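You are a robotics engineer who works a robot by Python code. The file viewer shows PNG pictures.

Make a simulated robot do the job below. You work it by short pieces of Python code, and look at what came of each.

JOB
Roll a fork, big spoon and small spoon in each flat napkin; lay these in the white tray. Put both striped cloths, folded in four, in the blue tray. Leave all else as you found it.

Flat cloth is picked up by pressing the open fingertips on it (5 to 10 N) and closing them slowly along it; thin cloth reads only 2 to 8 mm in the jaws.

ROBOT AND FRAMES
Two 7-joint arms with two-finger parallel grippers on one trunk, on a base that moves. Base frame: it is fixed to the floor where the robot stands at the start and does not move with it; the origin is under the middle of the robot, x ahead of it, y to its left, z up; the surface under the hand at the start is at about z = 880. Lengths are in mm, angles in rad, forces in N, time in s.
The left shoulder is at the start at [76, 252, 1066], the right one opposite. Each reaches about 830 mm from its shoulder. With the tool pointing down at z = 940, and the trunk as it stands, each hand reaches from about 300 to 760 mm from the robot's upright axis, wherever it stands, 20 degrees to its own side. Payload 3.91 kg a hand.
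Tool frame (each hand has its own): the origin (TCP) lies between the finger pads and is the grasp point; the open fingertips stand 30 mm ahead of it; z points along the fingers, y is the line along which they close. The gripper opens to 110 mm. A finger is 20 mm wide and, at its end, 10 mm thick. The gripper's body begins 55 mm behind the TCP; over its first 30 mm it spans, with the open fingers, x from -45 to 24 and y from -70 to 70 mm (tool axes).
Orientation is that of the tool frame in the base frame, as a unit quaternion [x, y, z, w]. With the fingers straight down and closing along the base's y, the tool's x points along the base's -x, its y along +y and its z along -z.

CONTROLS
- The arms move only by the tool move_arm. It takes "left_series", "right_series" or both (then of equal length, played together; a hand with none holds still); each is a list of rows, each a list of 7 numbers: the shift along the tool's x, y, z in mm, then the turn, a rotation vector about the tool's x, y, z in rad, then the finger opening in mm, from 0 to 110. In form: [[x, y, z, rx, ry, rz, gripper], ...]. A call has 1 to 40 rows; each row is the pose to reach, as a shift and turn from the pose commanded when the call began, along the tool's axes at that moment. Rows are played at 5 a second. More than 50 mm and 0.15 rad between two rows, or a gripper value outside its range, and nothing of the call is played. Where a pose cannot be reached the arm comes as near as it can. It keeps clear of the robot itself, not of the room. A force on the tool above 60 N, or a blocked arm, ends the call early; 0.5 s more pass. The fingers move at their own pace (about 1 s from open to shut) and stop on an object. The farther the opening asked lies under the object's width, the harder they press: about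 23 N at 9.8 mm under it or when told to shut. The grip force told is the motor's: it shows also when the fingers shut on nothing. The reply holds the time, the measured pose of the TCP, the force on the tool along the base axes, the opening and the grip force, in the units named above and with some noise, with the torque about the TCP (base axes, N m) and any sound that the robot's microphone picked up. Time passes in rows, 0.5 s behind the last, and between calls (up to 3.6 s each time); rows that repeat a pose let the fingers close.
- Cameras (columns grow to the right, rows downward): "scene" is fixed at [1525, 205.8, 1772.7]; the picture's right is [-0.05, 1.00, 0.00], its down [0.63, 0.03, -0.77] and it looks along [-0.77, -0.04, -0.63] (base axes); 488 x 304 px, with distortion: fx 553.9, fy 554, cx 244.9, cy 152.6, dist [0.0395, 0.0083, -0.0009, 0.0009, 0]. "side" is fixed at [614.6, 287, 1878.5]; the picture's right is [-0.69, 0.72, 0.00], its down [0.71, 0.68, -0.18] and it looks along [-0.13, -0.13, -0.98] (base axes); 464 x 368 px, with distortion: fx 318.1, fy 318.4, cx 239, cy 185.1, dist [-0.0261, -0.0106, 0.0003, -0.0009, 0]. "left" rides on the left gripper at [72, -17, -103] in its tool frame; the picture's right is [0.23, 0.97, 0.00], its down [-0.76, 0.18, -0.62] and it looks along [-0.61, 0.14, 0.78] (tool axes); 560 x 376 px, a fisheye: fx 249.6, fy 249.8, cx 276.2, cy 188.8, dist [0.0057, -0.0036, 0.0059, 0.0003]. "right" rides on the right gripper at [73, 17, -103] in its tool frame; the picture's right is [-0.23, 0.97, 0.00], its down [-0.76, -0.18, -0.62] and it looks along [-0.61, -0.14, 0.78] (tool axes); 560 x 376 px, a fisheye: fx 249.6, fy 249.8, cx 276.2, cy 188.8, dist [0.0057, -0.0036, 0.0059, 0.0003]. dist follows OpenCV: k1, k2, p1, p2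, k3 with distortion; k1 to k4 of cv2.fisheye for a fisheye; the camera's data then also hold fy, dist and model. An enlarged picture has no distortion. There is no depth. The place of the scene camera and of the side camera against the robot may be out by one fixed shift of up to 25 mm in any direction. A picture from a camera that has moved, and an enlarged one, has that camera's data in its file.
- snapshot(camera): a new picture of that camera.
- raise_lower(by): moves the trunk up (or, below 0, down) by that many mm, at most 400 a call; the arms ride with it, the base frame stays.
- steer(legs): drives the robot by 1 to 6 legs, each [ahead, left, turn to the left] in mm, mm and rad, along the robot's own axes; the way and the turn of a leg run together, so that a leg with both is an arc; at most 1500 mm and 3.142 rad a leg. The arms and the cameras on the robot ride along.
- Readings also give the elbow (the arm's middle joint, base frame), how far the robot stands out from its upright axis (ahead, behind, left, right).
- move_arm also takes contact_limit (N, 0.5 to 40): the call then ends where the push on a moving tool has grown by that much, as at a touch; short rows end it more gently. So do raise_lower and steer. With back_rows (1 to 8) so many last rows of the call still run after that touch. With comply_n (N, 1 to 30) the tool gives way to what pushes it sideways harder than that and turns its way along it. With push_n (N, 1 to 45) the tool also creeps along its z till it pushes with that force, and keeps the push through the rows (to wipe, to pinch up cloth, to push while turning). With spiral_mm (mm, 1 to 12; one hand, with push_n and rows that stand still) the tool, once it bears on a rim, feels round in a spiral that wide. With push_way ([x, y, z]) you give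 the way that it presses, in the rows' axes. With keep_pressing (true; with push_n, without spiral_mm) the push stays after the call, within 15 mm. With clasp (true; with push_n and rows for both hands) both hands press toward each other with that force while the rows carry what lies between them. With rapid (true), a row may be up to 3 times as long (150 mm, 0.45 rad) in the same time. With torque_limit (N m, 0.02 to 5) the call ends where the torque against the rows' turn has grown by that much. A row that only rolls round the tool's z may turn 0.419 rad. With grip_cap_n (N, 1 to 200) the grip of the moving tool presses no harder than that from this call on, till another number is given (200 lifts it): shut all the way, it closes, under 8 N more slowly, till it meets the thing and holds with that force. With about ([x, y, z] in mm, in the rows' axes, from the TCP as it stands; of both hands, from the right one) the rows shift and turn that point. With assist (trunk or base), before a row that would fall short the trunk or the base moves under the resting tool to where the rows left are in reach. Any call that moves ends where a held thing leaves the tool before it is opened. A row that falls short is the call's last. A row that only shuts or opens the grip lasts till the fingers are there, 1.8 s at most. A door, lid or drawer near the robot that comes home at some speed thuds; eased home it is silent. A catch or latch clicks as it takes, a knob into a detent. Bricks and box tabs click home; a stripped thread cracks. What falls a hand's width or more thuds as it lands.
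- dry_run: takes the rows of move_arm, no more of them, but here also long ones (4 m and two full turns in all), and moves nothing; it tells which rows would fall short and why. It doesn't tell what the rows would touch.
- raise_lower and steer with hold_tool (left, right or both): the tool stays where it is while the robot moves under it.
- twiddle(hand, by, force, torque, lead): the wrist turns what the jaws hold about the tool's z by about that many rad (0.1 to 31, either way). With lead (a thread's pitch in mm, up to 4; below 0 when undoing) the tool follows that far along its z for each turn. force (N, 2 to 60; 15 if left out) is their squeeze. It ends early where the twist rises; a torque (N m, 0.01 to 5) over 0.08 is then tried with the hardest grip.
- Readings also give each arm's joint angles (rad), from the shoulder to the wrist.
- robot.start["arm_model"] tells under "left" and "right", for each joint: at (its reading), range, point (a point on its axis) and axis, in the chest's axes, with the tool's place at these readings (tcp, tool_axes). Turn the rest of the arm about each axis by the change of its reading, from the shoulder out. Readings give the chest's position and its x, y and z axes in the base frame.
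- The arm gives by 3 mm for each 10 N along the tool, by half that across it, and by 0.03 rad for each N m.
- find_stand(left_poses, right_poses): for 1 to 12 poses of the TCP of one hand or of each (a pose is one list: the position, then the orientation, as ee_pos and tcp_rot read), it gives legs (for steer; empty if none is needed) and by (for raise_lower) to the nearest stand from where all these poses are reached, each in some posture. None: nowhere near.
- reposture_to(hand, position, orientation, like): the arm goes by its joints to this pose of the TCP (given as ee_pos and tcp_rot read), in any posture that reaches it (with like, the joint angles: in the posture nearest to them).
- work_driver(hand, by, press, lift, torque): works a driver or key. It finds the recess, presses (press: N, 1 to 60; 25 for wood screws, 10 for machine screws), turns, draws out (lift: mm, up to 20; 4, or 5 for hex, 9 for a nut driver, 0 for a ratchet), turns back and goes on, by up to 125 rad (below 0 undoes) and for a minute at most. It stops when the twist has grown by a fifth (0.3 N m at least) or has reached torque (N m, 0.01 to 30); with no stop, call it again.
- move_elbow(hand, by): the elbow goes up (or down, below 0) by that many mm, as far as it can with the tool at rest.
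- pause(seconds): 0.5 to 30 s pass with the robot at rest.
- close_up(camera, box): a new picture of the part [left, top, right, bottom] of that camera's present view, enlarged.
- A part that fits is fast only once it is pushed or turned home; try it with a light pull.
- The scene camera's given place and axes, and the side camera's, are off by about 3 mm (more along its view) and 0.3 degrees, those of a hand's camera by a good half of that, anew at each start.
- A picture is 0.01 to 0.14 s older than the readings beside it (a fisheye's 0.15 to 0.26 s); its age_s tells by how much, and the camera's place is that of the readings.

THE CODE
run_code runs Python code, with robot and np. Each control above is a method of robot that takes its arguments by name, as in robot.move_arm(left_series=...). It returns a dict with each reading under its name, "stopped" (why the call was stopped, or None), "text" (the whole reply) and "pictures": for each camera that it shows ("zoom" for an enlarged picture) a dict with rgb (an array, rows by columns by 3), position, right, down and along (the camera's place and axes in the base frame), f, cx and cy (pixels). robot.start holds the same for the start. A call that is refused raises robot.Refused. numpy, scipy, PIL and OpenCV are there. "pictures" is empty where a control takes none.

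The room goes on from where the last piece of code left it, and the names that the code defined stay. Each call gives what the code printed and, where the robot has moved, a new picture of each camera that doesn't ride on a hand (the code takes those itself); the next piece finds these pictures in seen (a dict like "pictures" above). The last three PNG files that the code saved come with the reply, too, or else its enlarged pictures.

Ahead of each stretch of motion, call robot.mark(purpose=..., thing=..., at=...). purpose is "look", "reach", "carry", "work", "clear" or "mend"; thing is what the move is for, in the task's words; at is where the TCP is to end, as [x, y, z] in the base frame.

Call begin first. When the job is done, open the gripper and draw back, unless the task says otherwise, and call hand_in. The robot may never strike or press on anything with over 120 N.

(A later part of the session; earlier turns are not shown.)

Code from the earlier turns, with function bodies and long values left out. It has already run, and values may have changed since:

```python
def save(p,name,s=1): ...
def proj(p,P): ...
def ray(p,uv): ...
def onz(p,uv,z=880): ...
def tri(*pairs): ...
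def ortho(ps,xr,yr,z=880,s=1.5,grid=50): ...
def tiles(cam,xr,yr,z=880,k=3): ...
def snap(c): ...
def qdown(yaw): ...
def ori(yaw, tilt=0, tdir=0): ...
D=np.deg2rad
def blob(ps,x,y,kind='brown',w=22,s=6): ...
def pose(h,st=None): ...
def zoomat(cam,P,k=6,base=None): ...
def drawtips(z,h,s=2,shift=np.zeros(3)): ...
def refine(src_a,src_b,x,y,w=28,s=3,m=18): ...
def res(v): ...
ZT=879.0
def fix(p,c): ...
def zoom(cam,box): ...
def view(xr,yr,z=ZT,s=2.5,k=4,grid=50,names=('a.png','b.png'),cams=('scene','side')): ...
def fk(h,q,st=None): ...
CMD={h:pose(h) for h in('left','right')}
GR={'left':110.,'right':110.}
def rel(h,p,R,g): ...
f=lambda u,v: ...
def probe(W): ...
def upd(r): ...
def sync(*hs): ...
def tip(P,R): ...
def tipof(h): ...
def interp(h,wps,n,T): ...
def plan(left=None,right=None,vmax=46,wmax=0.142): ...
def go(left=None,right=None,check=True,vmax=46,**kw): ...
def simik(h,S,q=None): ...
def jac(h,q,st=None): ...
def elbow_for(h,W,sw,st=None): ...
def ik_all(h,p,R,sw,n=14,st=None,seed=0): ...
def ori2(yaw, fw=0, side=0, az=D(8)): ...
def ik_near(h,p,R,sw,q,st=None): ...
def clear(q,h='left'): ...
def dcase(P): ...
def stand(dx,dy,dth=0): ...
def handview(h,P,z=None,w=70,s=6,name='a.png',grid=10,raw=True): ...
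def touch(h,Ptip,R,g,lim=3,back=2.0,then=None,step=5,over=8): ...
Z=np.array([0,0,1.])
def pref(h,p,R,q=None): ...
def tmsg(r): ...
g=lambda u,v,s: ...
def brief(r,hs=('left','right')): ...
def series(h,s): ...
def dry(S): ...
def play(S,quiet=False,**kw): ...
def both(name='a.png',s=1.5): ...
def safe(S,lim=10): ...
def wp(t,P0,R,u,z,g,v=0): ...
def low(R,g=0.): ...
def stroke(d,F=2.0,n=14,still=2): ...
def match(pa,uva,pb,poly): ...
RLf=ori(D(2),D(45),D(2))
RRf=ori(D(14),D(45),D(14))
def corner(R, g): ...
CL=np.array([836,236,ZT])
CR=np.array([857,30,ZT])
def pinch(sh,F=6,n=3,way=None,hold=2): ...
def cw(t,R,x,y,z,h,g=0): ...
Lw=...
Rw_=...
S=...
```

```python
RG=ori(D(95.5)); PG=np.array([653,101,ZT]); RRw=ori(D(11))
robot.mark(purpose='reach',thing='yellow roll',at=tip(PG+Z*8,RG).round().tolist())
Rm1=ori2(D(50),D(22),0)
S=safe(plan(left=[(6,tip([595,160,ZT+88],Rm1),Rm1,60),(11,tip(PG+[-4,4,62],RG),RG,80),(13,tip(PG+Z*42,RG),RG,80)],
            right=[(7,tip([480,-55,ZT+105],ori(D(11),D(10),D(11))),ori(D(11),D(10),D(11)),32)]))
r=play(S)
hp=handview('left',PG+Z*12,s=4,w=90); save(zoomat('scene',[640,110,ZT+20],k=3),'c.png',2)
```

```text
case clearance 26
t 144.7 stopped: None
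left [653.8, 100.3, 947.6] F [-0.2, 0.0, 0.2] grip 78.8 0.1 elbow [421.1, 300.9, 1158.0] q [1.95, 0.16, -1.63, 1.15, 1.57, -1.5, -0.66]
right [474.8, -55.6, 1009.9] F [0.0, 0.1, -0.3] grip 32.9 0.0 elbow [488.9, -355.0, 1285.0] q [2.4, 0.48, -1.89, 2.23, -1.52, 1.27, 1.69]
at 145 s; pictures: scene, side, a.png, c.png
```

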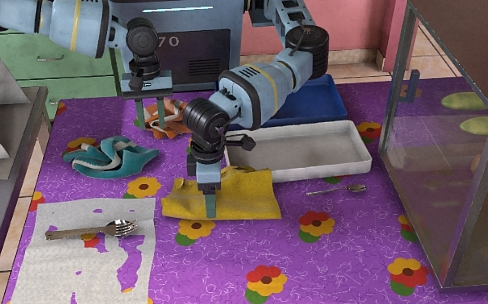

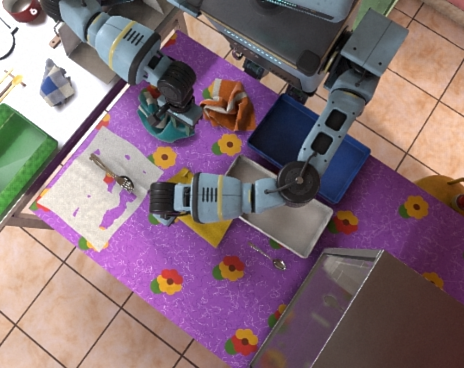

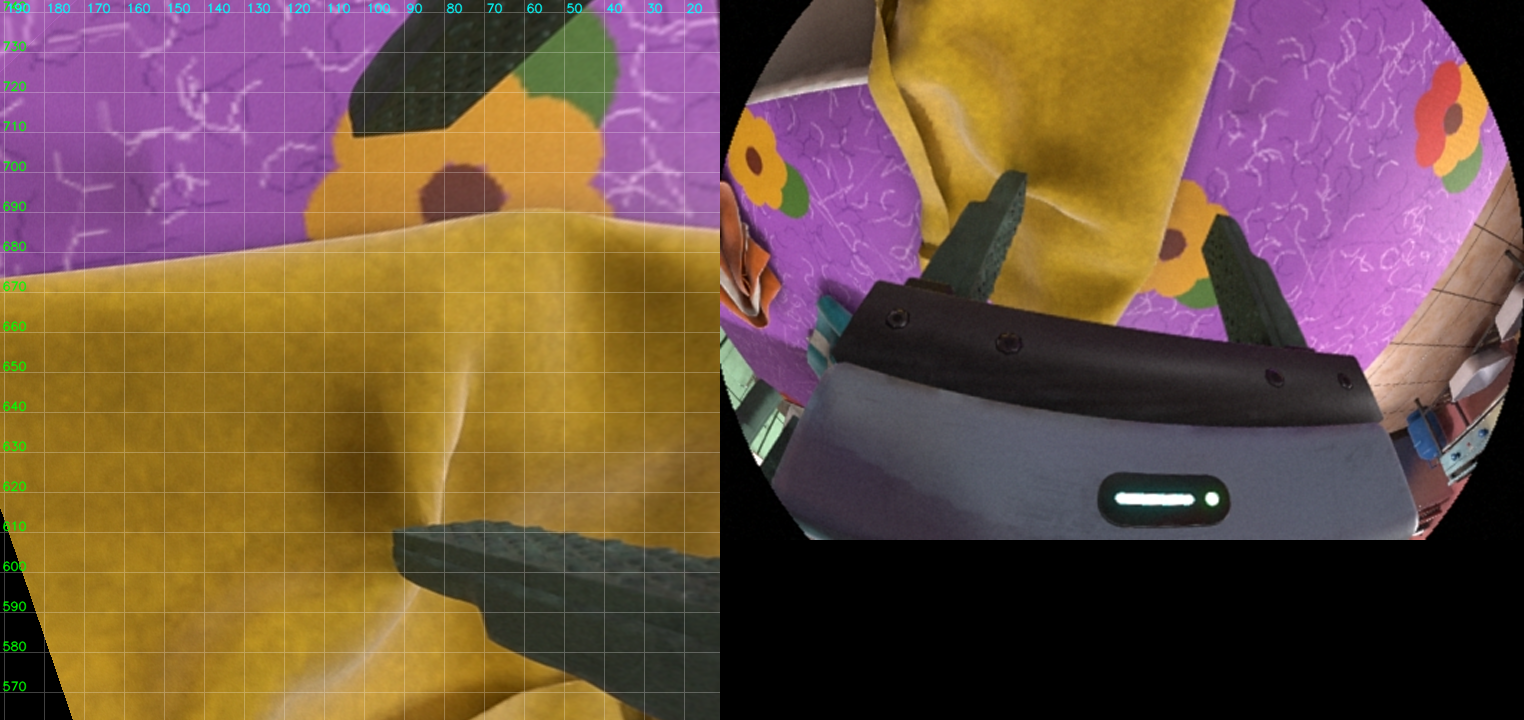

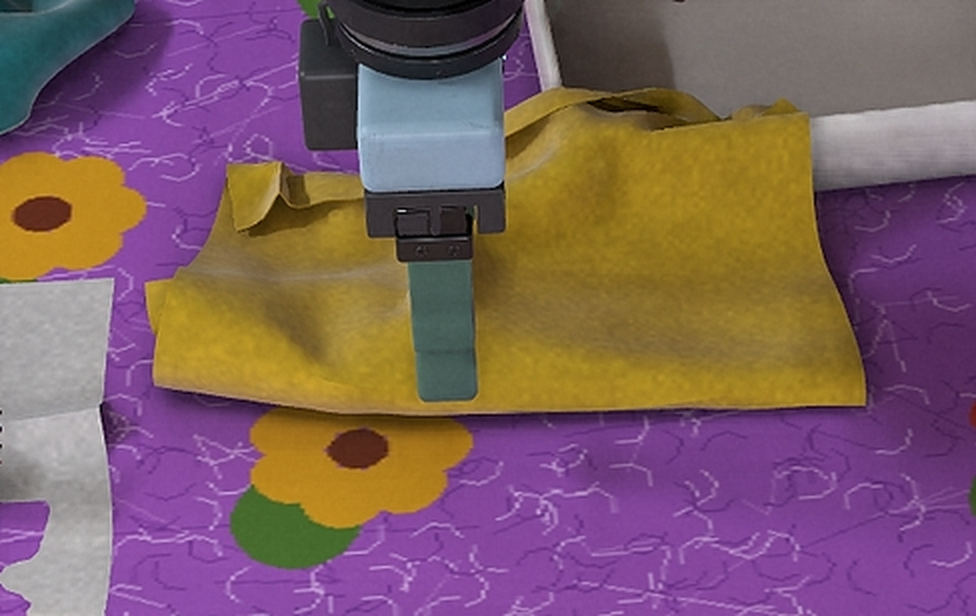

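```python
PG=np.array([655,103,ZT])
r=play(plan(left=[(4,tip(PG+Z*12,RG),RG,76),(6,tip(PG+Z*7.5,RG),RG,76)]))
p,R=CMD['left']; r=play({'left':[(p,R,0.),(p,R,0.)]})
both(); save(zoomat('scene',[640,110,ZT+20],k=3),'c.png',2)
```

```text
t 146.1 stopped: None
left [655.8, 102.4, 913.7] F [-0.1, -0.1, 1.3] grip 75.8 0.0 elbow [420.1, 297.9, 1138.9] q [1.9, 0.15, -1.64, 1.11, 1.53, -1.46, -0.68]
t 147.9 stopped: None
left [654.9, 102.2, 913.7] F [-0.6, 0.5, 3.0] grip 7.4 17.0 elbow [420.0, 299.0, 1139.1] q [1.9, 0.16, -1.64, 1.13, 1.53, -1.46, -0.67]
   MSG ['left_mean force', 'right_mean force']
at 149 s; pictures: scene, side, a.png, c.png
```

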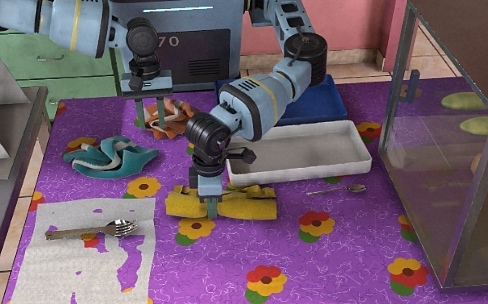

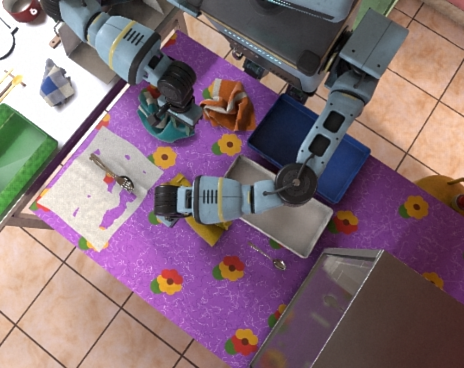

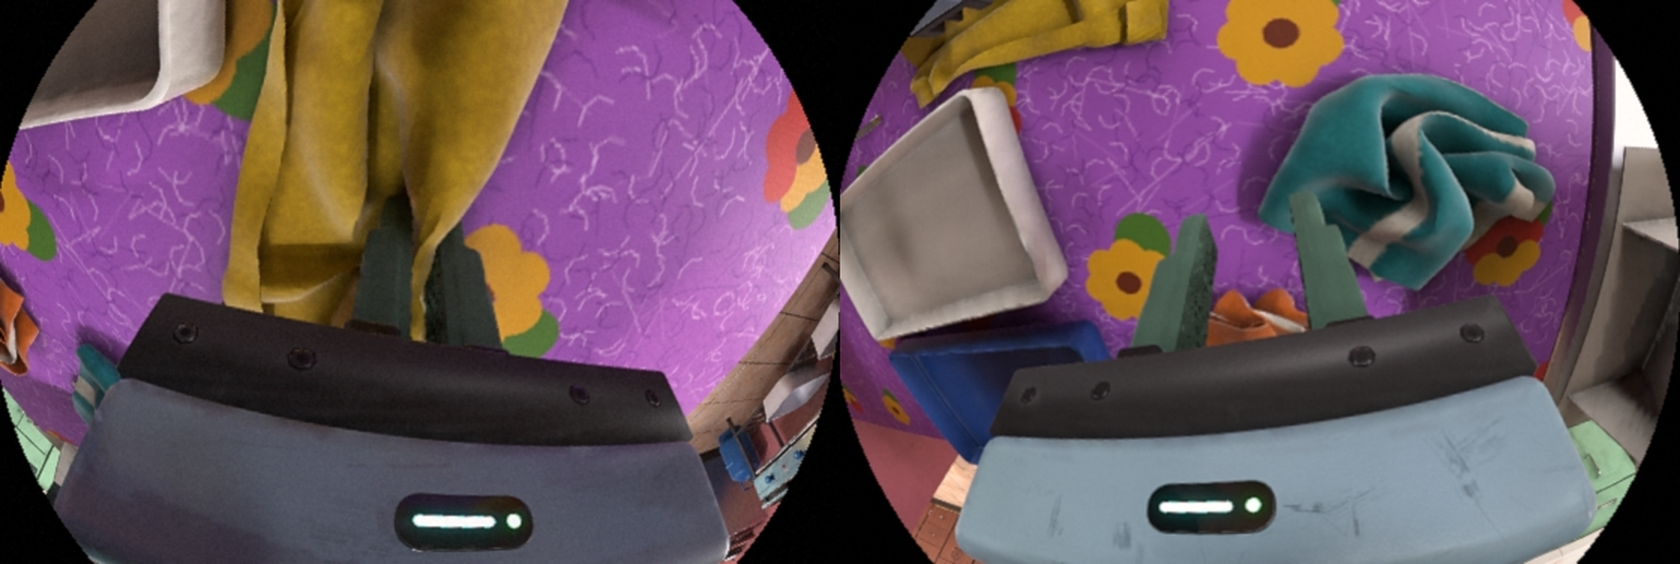

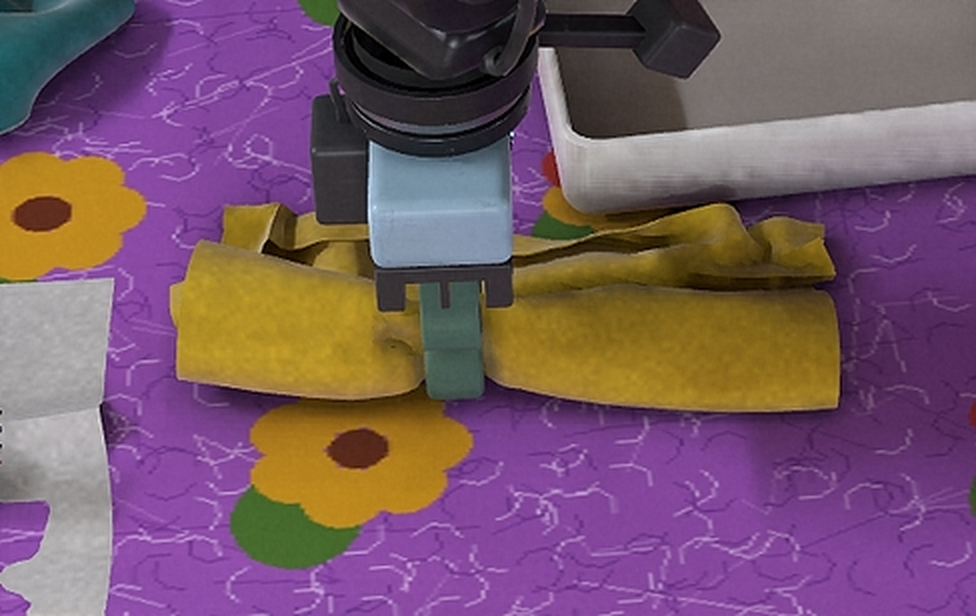

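```python
robot.mark(purpose='carry',thing='yellow roll',at=[425,262,918])
sync('left'); CMD['left']=(CMD['left'][0],RG)
r=play(safe(plan(left=[(3,tip(PG+Z*25,RG),RG,0),(8,tip(PG+[-8,14,95],RG),RG,0)])))
both(); save(zoomat('scene',[640,110,ZT+70],k=3),'c.png',2)
```

```text
case clearance 101
t 151.0 stopped: None
left [647.5, 117.5, 1003.7] F [-0.6, 0.3, -1.1] grip 7.0 16.5 elbow [415.0, 320.1, 1185.0] q [2.03, 0.22, -1.57, 1.21, 1.61, -1.6, -0.66]
at 152 s; pictures: scene, side, a.png, c.png
```

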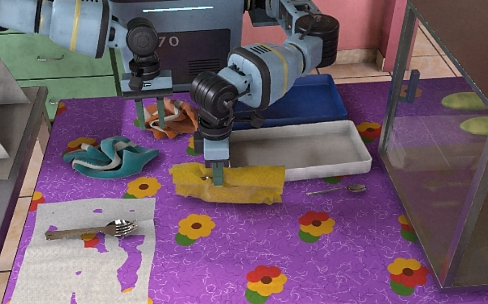

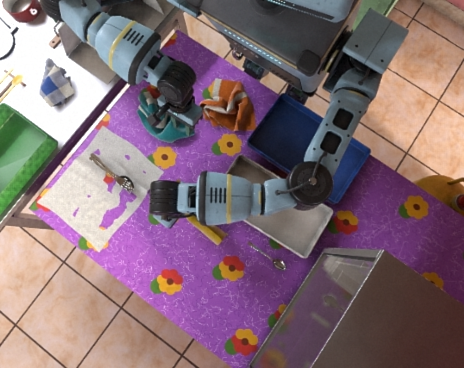

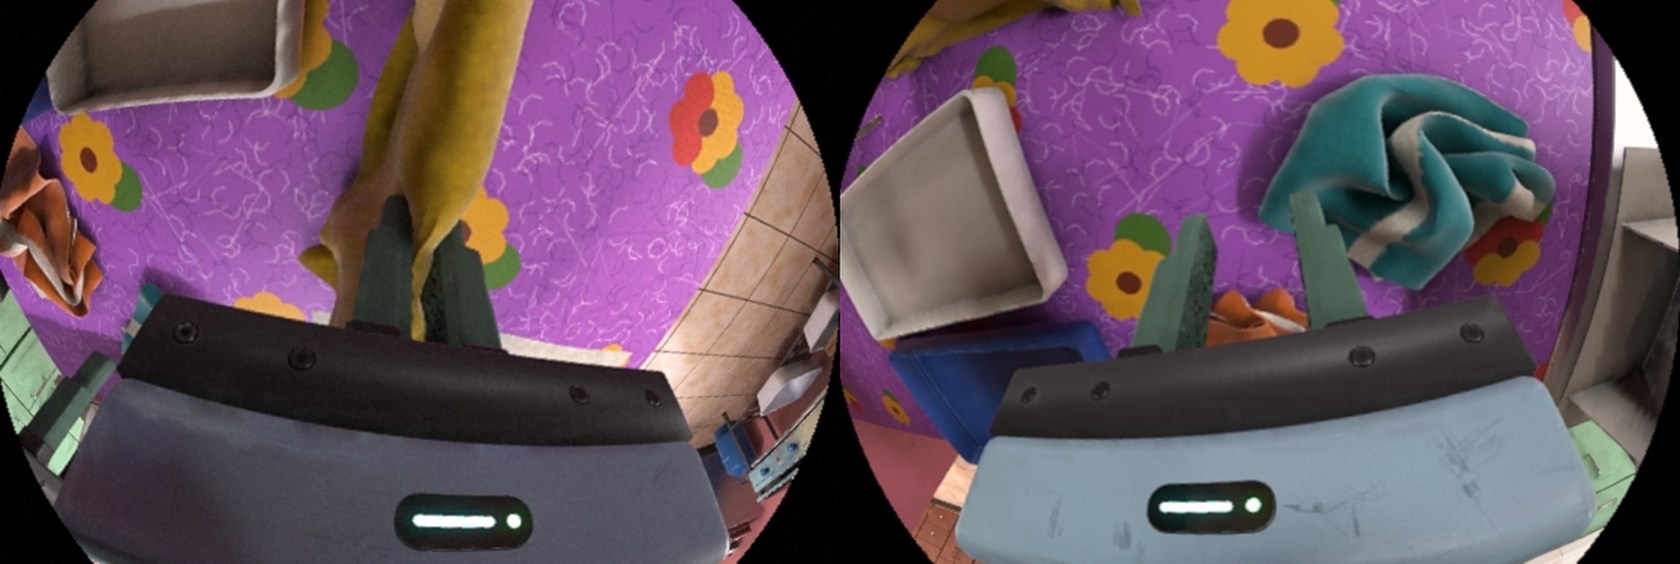

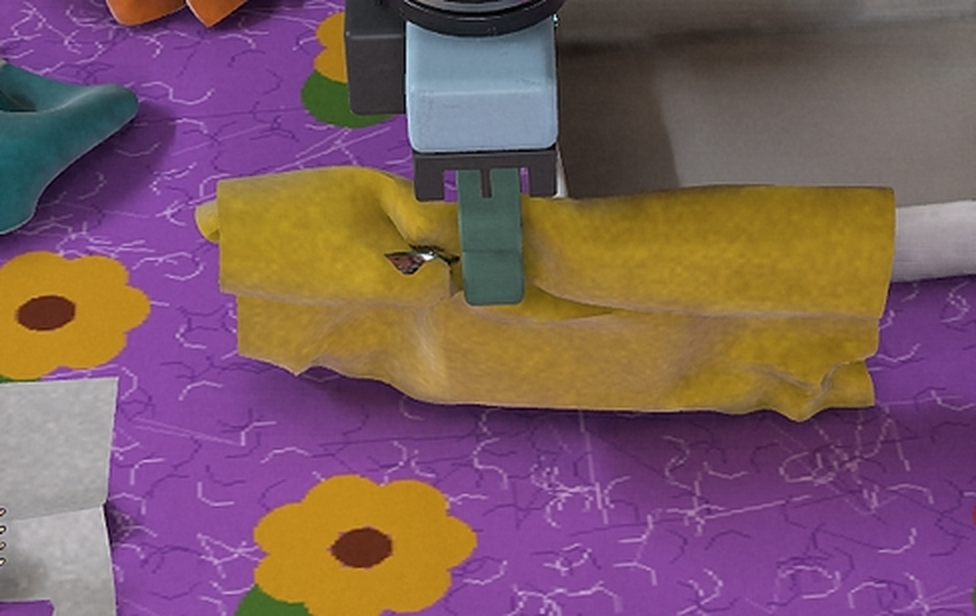

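```python
TC=np.array([455,284,ZT]); Ut=np.array([np.cos(D(11.3)),np.sin(D(11.3)),0]); Vt=np.array([-Ut[1],Ut[0],0])
RT=ori(D(101.3)); offL=np.array([3,0,4.])
def tp(u,v,z): return TC+Ut*u+Vt*v+Z*z+offL
robot.mark(purpose='carry',thing='yellow roll',at=tip(tp(42,-15,8),RT).round().tolist())
S=safe(plan(left=[(5,tip(tp(140,-60,92),RT),RT,0),(8,tip(tp(122,-19,84),RT),RT,0),(10.5,tip(tp(92,-15,63),RT),RT,0),(13,tip(tp(60,-15,57),RT),RT,0),(15.5,tip(tp(43,-15,47),RT),RT,0),(19,tip(tp(42,-15,22),RT),RT,0)]))
r=play(S)
both(); save(zoomat('scene',[500,284,ZT+30],k=2.5),'c.png',2)
```

```text
case clearance 25
t 156.1 stopped: None
left [502.7, 278.1, 934.2] F [-0.4, -0.1, -0.8] grip 7.0 16.6 elbow [285.9, 494.1, 1156.0] q [1.93, 0.88, -1.65, 1.93, 1.5, -1.48, -0.49]
at 157 s; pictures: scene, side, a.png, c.png
```

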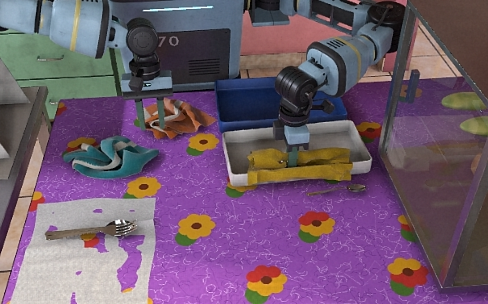

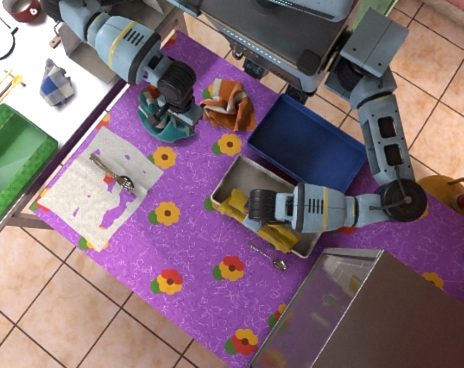

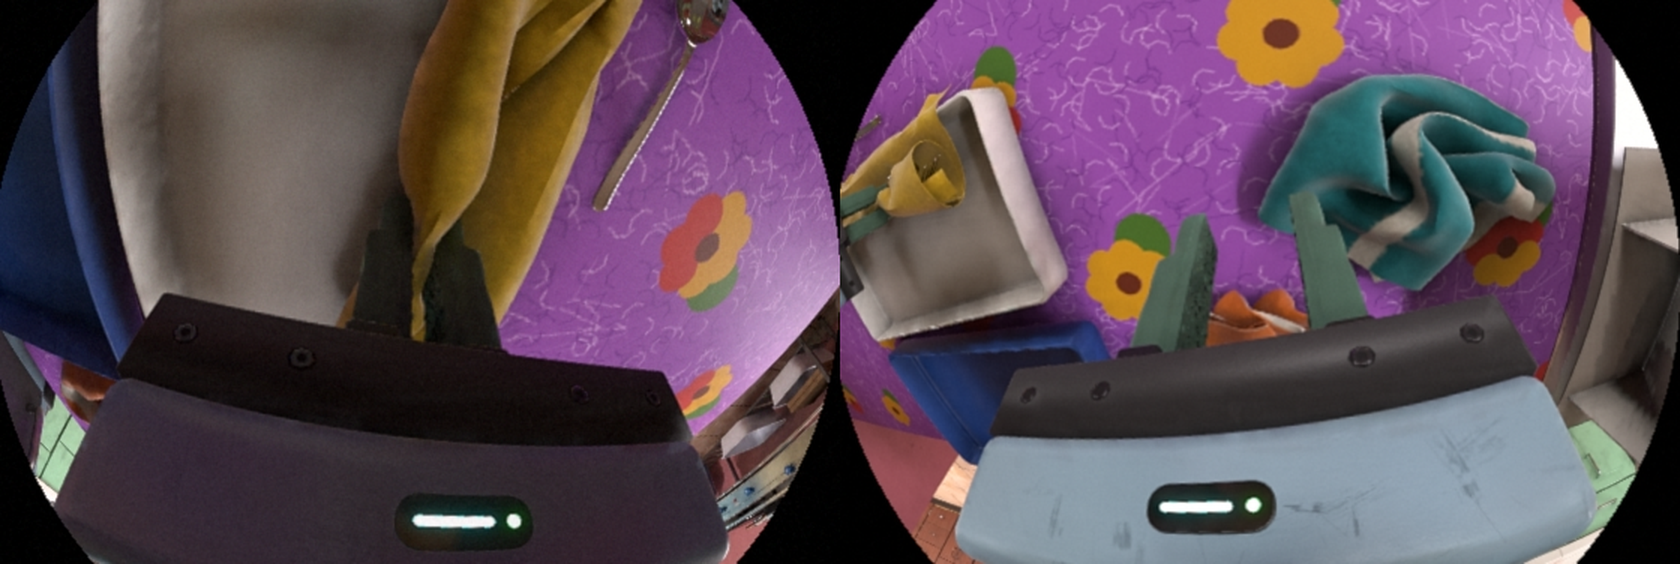

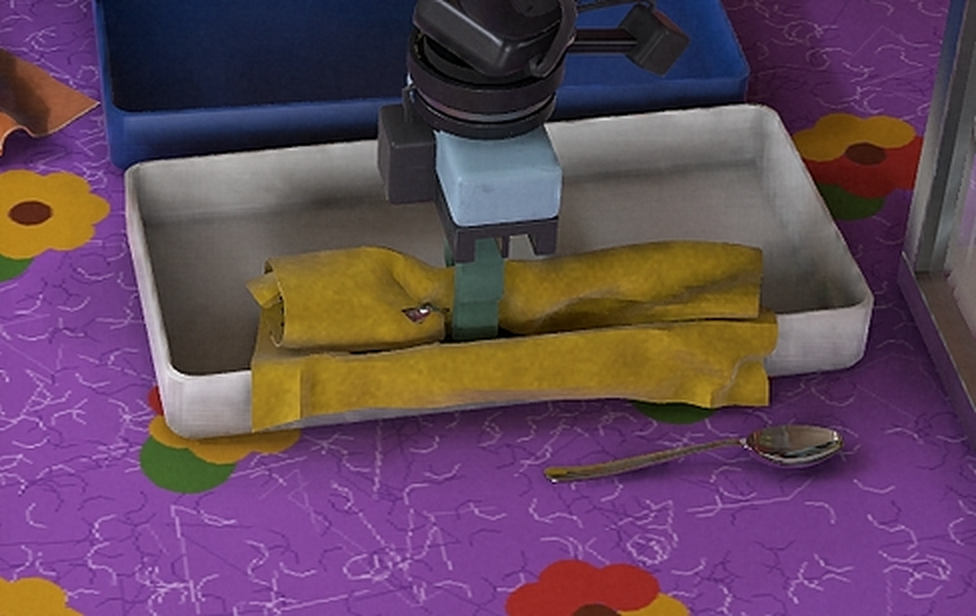

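```python
robot.mark(purpose='carry',thing='yellow roll',at=tip(tp(-42,-15,9),RT).round().tolist())
S=safe(plan(left=[(5,tip(tp(0,-15,20),RT),RT,0),(11,tip(tp(-42,-15,15),RT),RT,0)]))
r=play(S)
r=touch('left',tp(-42,-15,7),RT,0,lim=2.5,back=1.0,then=None,step=4,over=4)
both(); save(zoomat('scene',[470,284,ZT+20],k=2.5),'c.png',2)
```

```text
case clearance 47
t 159.7 stopped: None
left [420.4, 261.4, 927.4] F [-0.2, 0.0, -1.0] grip 7.0 16.1 elbow [249.1, 515.9, 1153.1] q [1.92, 1.01, -1.68, 2.25, 1.44, -1.46, -0.3]
t 161.1 stopped: stopped in row 4 (left hand): the force on the tool changed by as much as was asked; the commanded pose now lies on the row's line, as far along as the tool got
left [420.6, 261.1, 919.0] F [-0.3, -0.3, 0.0] grip 7.0 16.6 elbow [250.1, 515.0, 1149.0] q [1.9, 1.01, -1.69, 2.25, 1.42, -1.45, -0.3]
   MSG ['stopped in row 4 (left hand)']
tip [420.6 261.1 889. ]
at 162 s; pictures: scene, side, a.png, c.png
```

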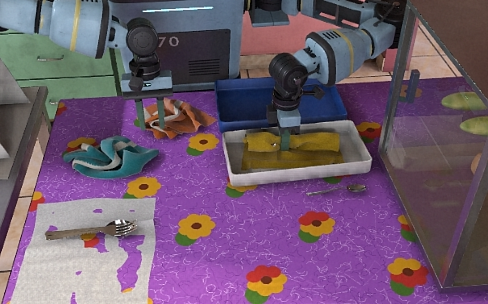

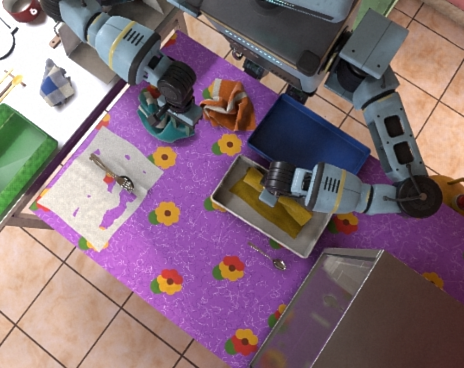

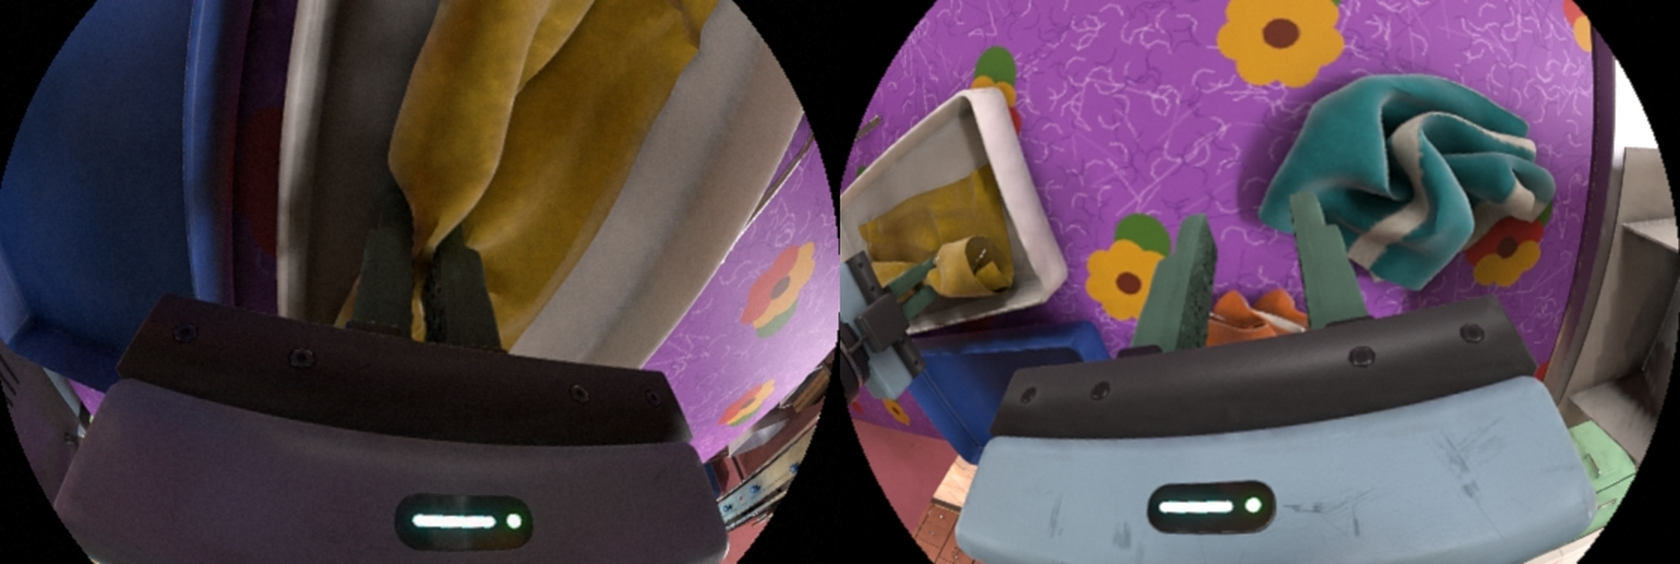

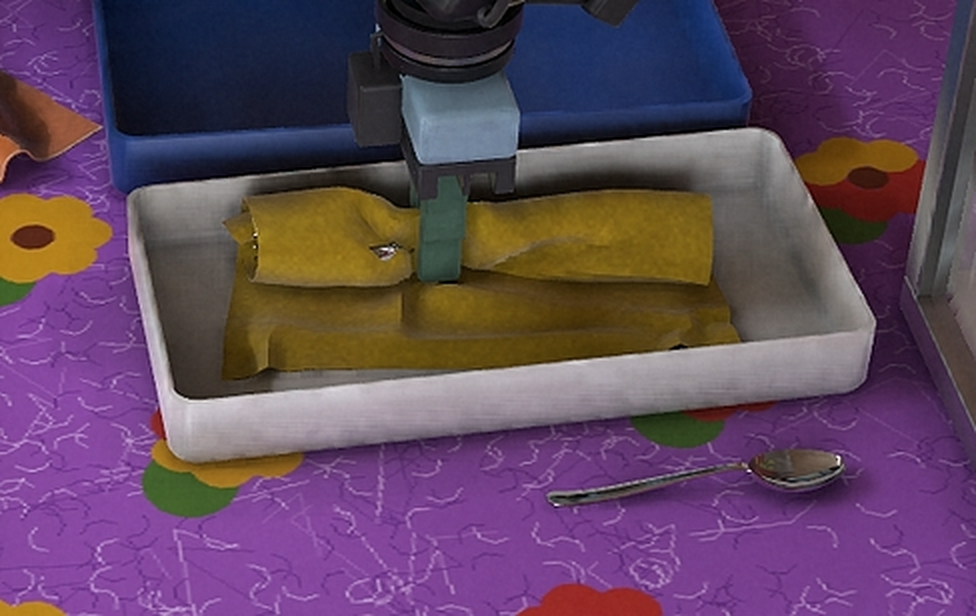

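```python
V8=view((340,600),(80,480),z=ZT+4,s=2.8,k=5,grid=20,names=('a.png','b.png'))
save(zoomat('right',[440,160,ZT+20],k=4,base=snap('right')),'c.png',1.5)
```

```text
at 162 s; pictures: a.png, b.png, c.png
```

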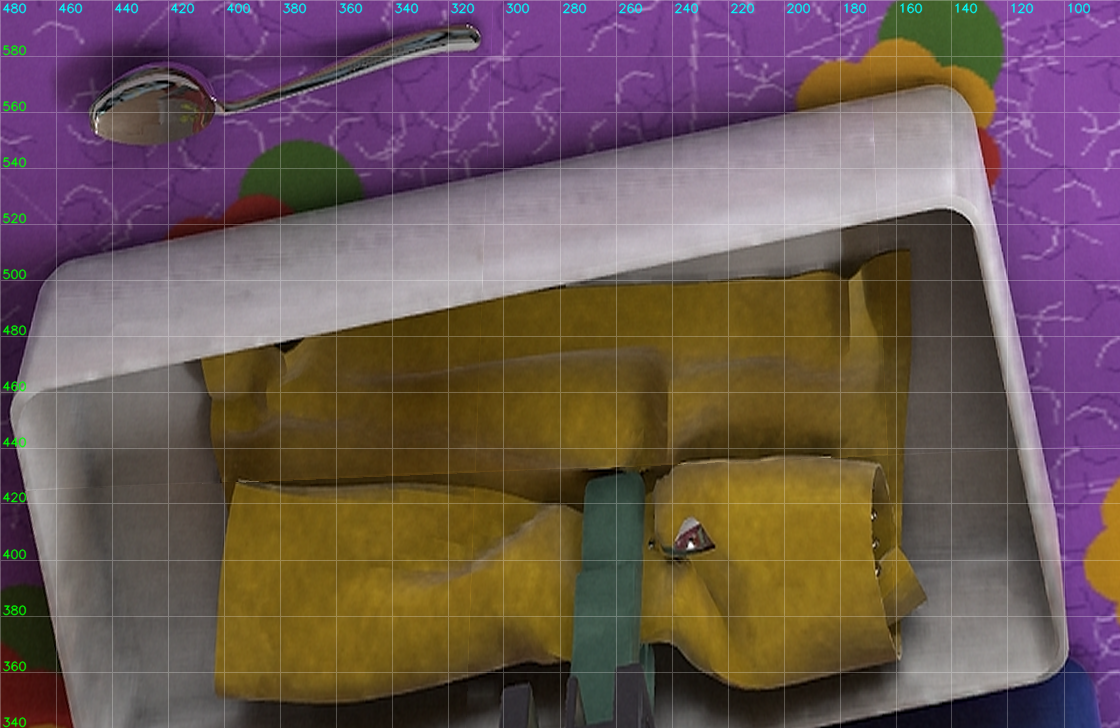

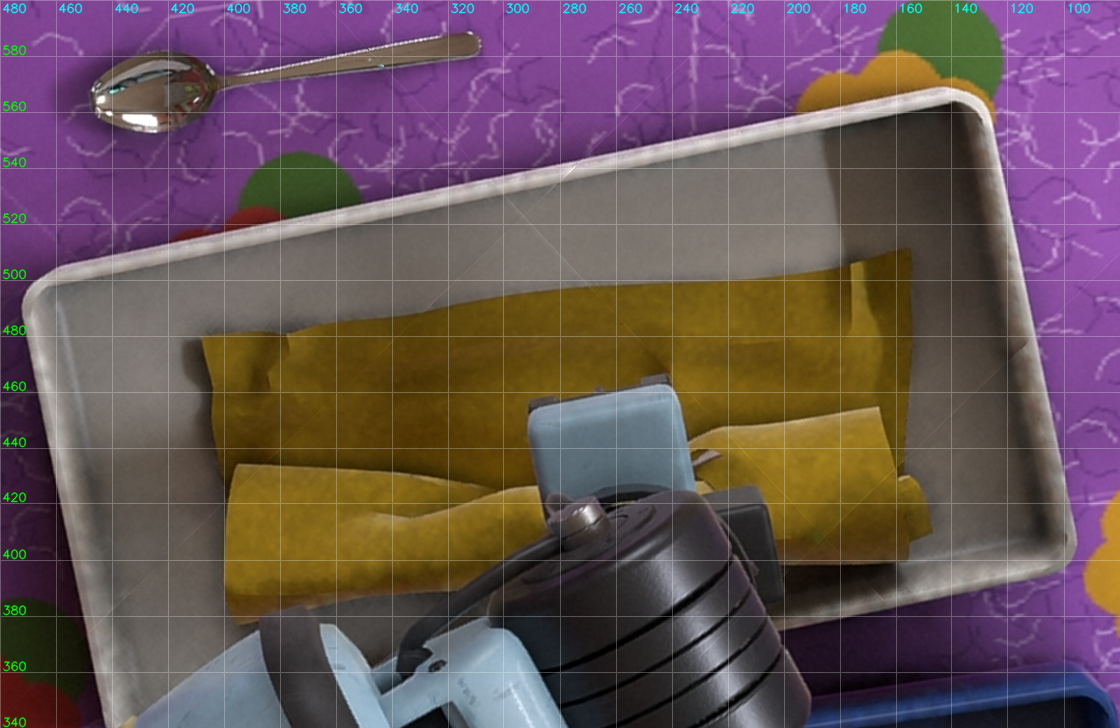

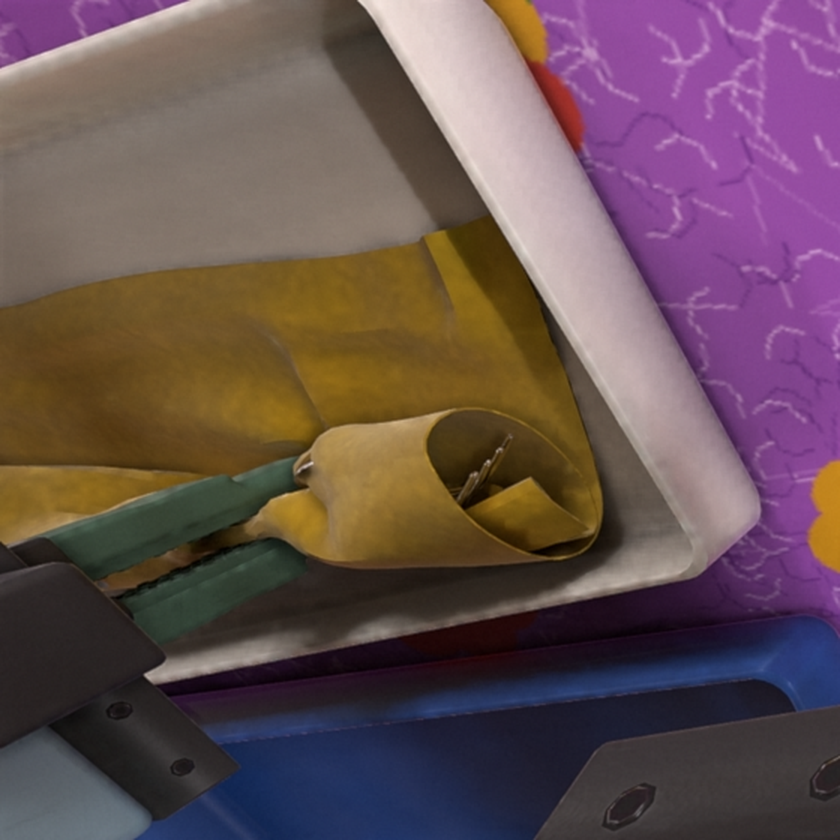

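```python
RLt=ori(D(191),D(12),D(11)); RRt=ori(D(11),D(10),D(191))
CL=np.array([470,378,ZT]); CR=np.array([493,179,ZT])
tl=tipof('left'); Rm1=ori2(D(150),D(8),0)
robot.mark(purpose='reach',thing='yellow napkin, last corners',at=(CL+Z*8-corner(RLt,32)).round().tolist())
S=plan(left=[(2,tip(tl+Z*1,RT),RT,30),(3,tip(tl+Z*6,RT),RT,36),(6,tip(tl+[3,3,62],RT),RT,36),(12,tip([450,335,ZT+72],Rm1),Rm1,32),(16.5,CL+Z*42-corner(RLt,32),RLt,32),(18.5,CL+Z*24-corner(RLt,32),RLt,32)],
       right=[(7,*CMD['right'],32),(14,CR+[0,-25,80]-corner(RRt,32),RRt,32),(18.5,CR+Z*18-corner(RRt,32),RRt,32)])
S=safe(S,lim=20)
r=play(S)
hp=handview('left',CL+Z*8,s=4,w=70); hp2=handview('right',CR+Z*1,s=4,w=70,name='b.png')
save(zoomat('scene',[470,284,ZT+20],k=2.5),'c.png',2)
```

```text
case clearance 35
t 168.4 stopped: None
left [471.6, 378.5, 933.6] F [-0.6, -0.2, 0.6] grip 30.8 0.0 elbow [178.9, 541.9, 1153.0] q [1.88, 1.23, -1.61, 2.09, 1.31, -1.34, 0.91]
right [489.3, 178.8, 925.0] F [0.1, 0.1, 0.3] grip 32.9 0.1 elbow [476.1, -114.0, 1175.9] q [2.03, -0.25, -1.84, 1.12, -1.23, 1.38, 1.29]
at 168 s; pictures: scene, side, a.png, b.png, c.png
```

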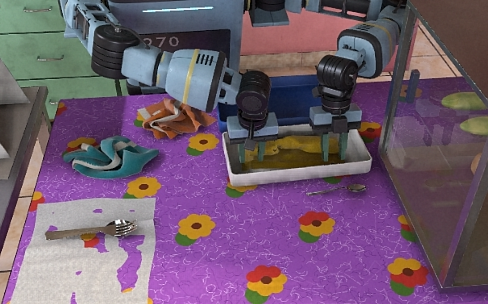

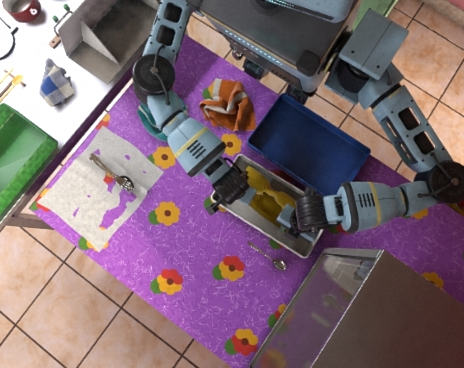

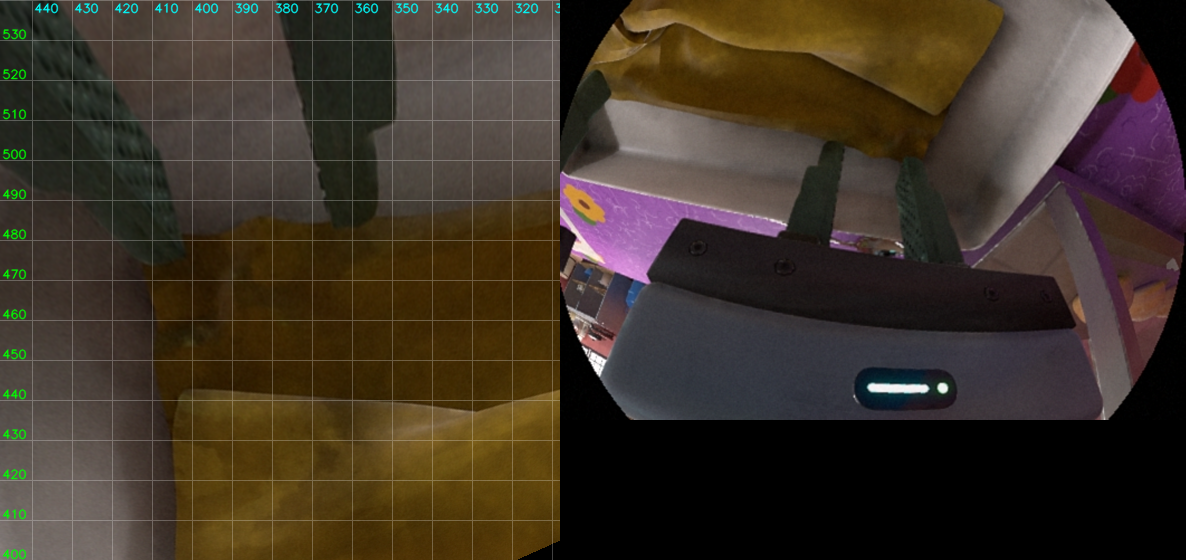

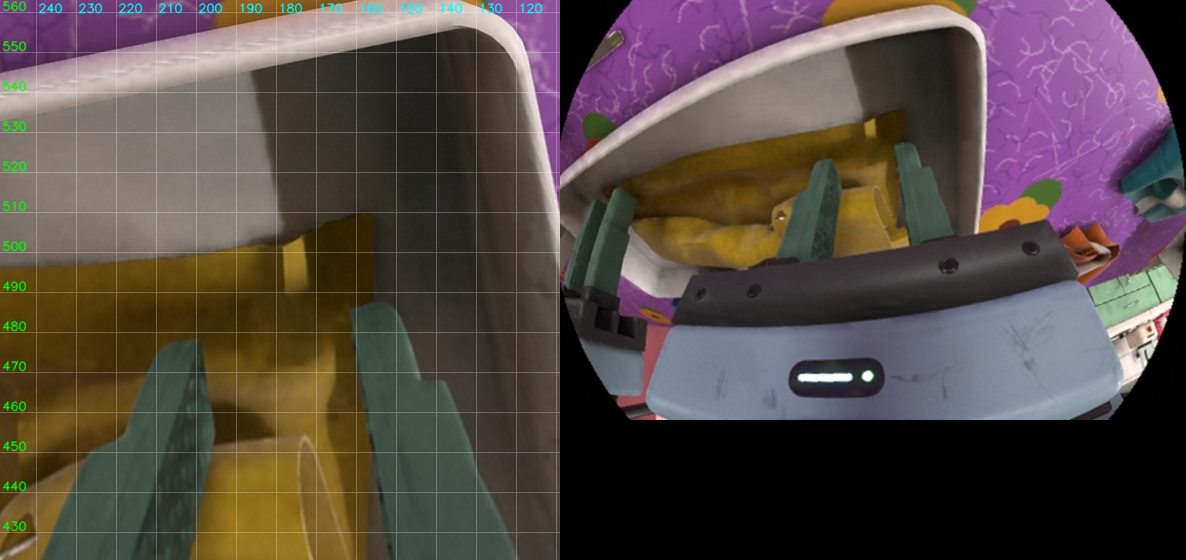

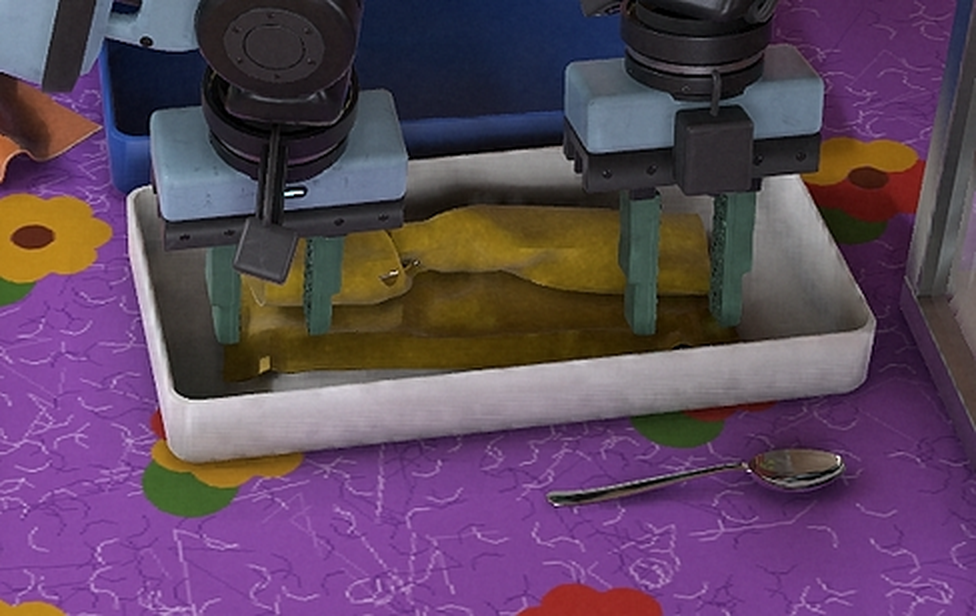

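```python
CL=np.array([466,381,ZT]); CR=np.array([499,180,ZT])
r=play(plan(left=[(3.5,CL+Z*11-corner(RLt,28),RLt,28)],right=[(3.5,CR+Z*4-corner(RRt,28),RRt,28)]))
robot.mark(purpose='work',thing='yellow napkin: last turn',at=(CL+Z*8-corner(RLt,32)).round().tolist())
def pinch(sh,F=6,n=3,hold=2,end=2):
    S={}
    for h,d in sh.items():
        p,R=CMD[h]; g0=GR[h]; d=np.asarray(d,float)
        S[h]=[(p,R,g0)]*hold+[(p+d*k/n,R,float(g0*(1-k/n))) for k in range(1,n+1)]+[(p+d,R,0.)]*end
    w=np.mean([CMD[h][1].inv().apply([0,0,-1]) for h in sh],0); w/=np.linalg.norm(w)
    r=play(S,push_n=F,push_way=[float(x) for x in w])
    for h in S: CMD[h]=(pose(h)[0],S[h][-1][1]); print(h,'tip',tipof(h).round(1))
    return r
r=pinch({'left':-Vt*8,'right':Vt*8},n=2)
both(); save(zoomat('scene',[470,284,ZT+20],k=2.5),'c.png',2)
```

```text
t 169.8 stopped: None
left [467.4, 381.1, 920.8] F [-0.5, 0.2, 0.3] grip 27.7 0.1 elbow [176.0, 543.0, 1150.0] q [1.85, 1.24, -1.62, 2.09, 1.28, -1.31, 0.91]
right [494.4, 180.0, 912.6] F [-0.4, -0.2, 5.3] grip 26.8 0.1 elbow [473.8, -110.1, 1168.0] q [2.0, -0.26, -1.85, 1.08, -1.24, 1.38, 1.26]
t 171.2 stopped: None
left [469.4, 373.3, 918.4] F [-1.0, 1.0, 6.8] grip 7.4 4.7 elbow [181.1, 542.0, 1147.8] q [1.84, 1.23, -1.62, 2.1, 1.26, -1.31, 0.94]
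right [493.2, 187.4, 912.7] F [0.4, -0.7, 5.4] grip 2.0 17.6 elbow [470.0, -103.0, 1167.0] q [2.0, -0.29, -1.85, 1.04, -1.24, 1.38, 1.26]
   MSG ['left_mean force', 'right_mean force']
left tip [475.7 374.6 889.1]
right tip [488.2 186.5 883.1]
at 171 s; pictures: scene, side, a.png, c.png
```

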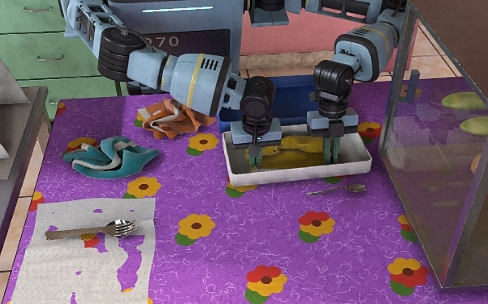

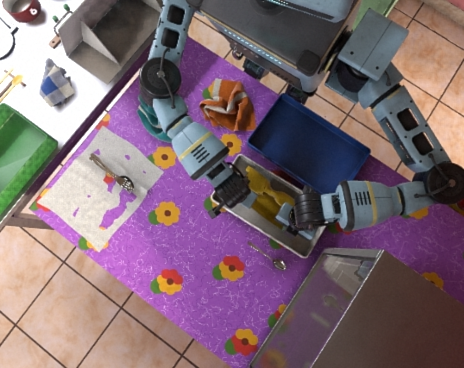

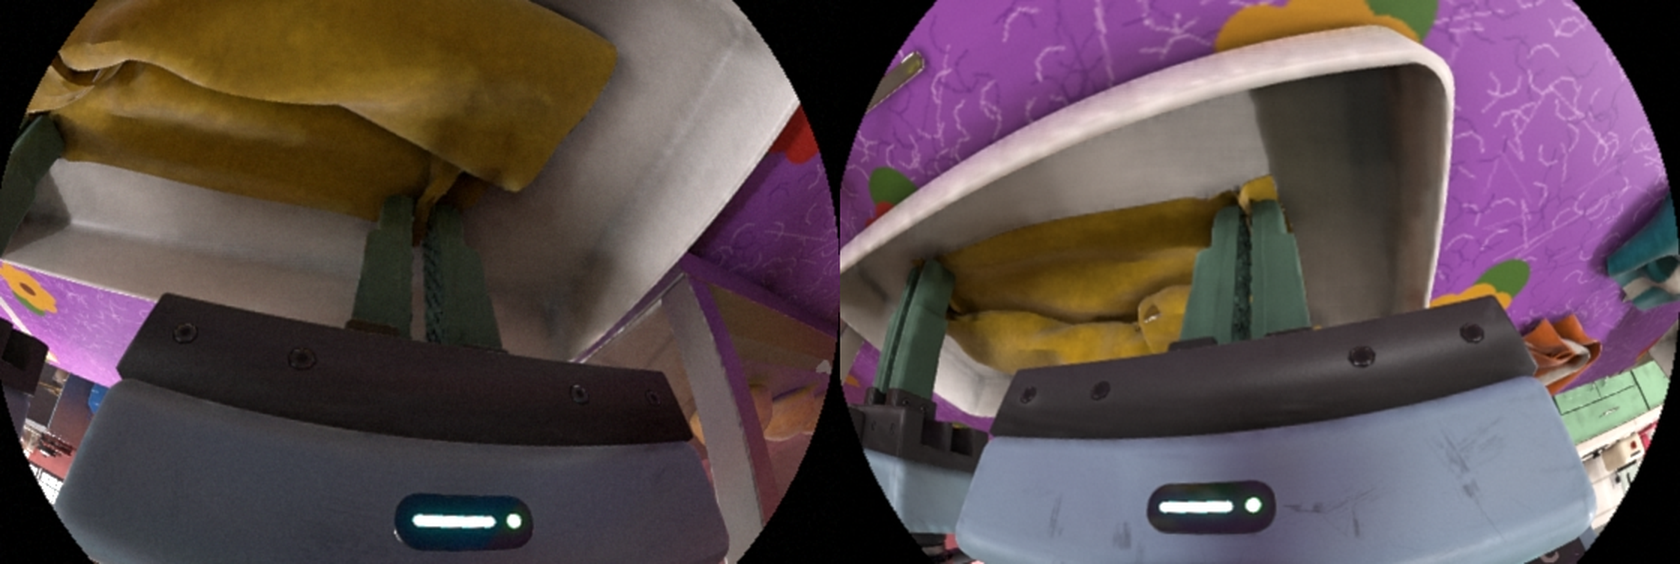

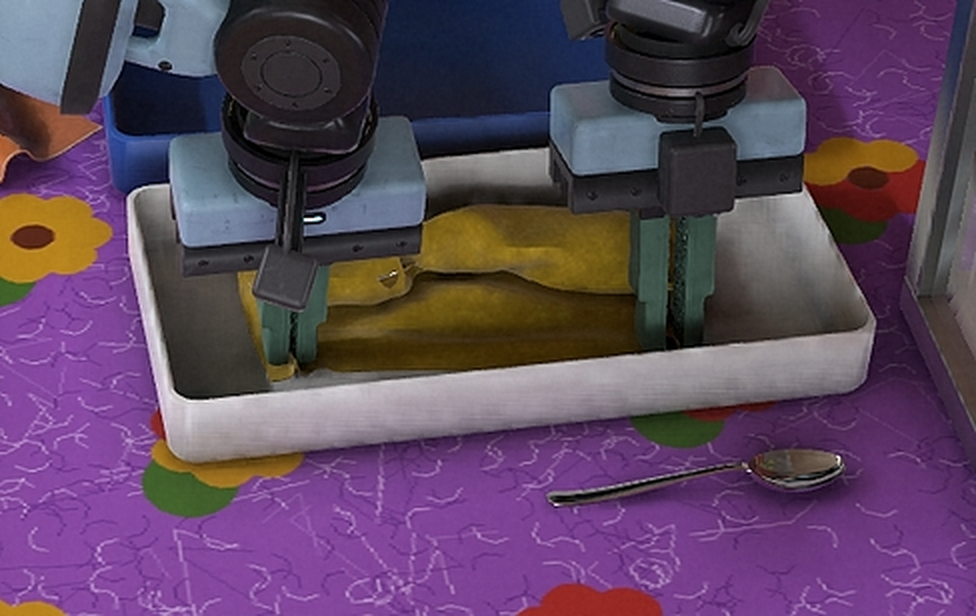

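```python
tl=tipof('left'); tr=tipof('right')
def lt(t,u,z,tilt,g=0,v=0): R=ori(D(191),D(tilt),D(11)); return (t,tip(tl+Ut*u+Vt*v+Z*z,R),R,g)
def rt(t,u,z,tilt,g=0,v=0): R=ori(D(11),D(tilt),D(11)); return (t,tip(tr+Ut*u+Vt*v+Z*z,R),R,g)
robot.mark(purpose='work',thing='yellow napkin: last turn',at=lt(0,-82,36,30)[1].round().tolist())
S=safe(plan(left=[lt(2,0,1.5,12),lt(5,-14,28,16),lt(8,-42,46,22),lt(12,-82,36,30)],right=[rt(2,0,1.5,-10),rt(5,-10,26,2),rt(8,-30,46,15),rt(12,-60,46,30)]),lim=20)
r=play(S)
both(); save(zoomat('scene',[450,284,ZT+20],k=2.5),'c.png',2)
```

```text
case clearance 39
Traceback (most recent call last):
  File "code78", line 6, in <module>
    S=safe(plan(left=[lt(2,0,1.5,12),lt(5,-14,28,16),lt(8,-42,46,22),lt(12,-82,36,30)],right=[rt(2,0,1.5,-10),rt(5,-10,26,2),rt(8,-30,46,15),rt(12,-60,46,30)]),lim=20)
  File "code48", line 9, in safe
    t=dry(S); assert 'every row is in reach' in t,t
                     ^^^^^^^^^^^^^^^^^^^^^^^^^^^^
AssertionError: left hand would fall short: row 10, 11, 12 (row 10: joint 4 at its end (1 is at the shoulder); short by 3.0 mm and 0.017 rad; the last pose is in reach with the trunk moved by 50.0 mm; with assist the robot looks for a place from which the rows are in reach)
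at 171 s; pictures: scene, side
```

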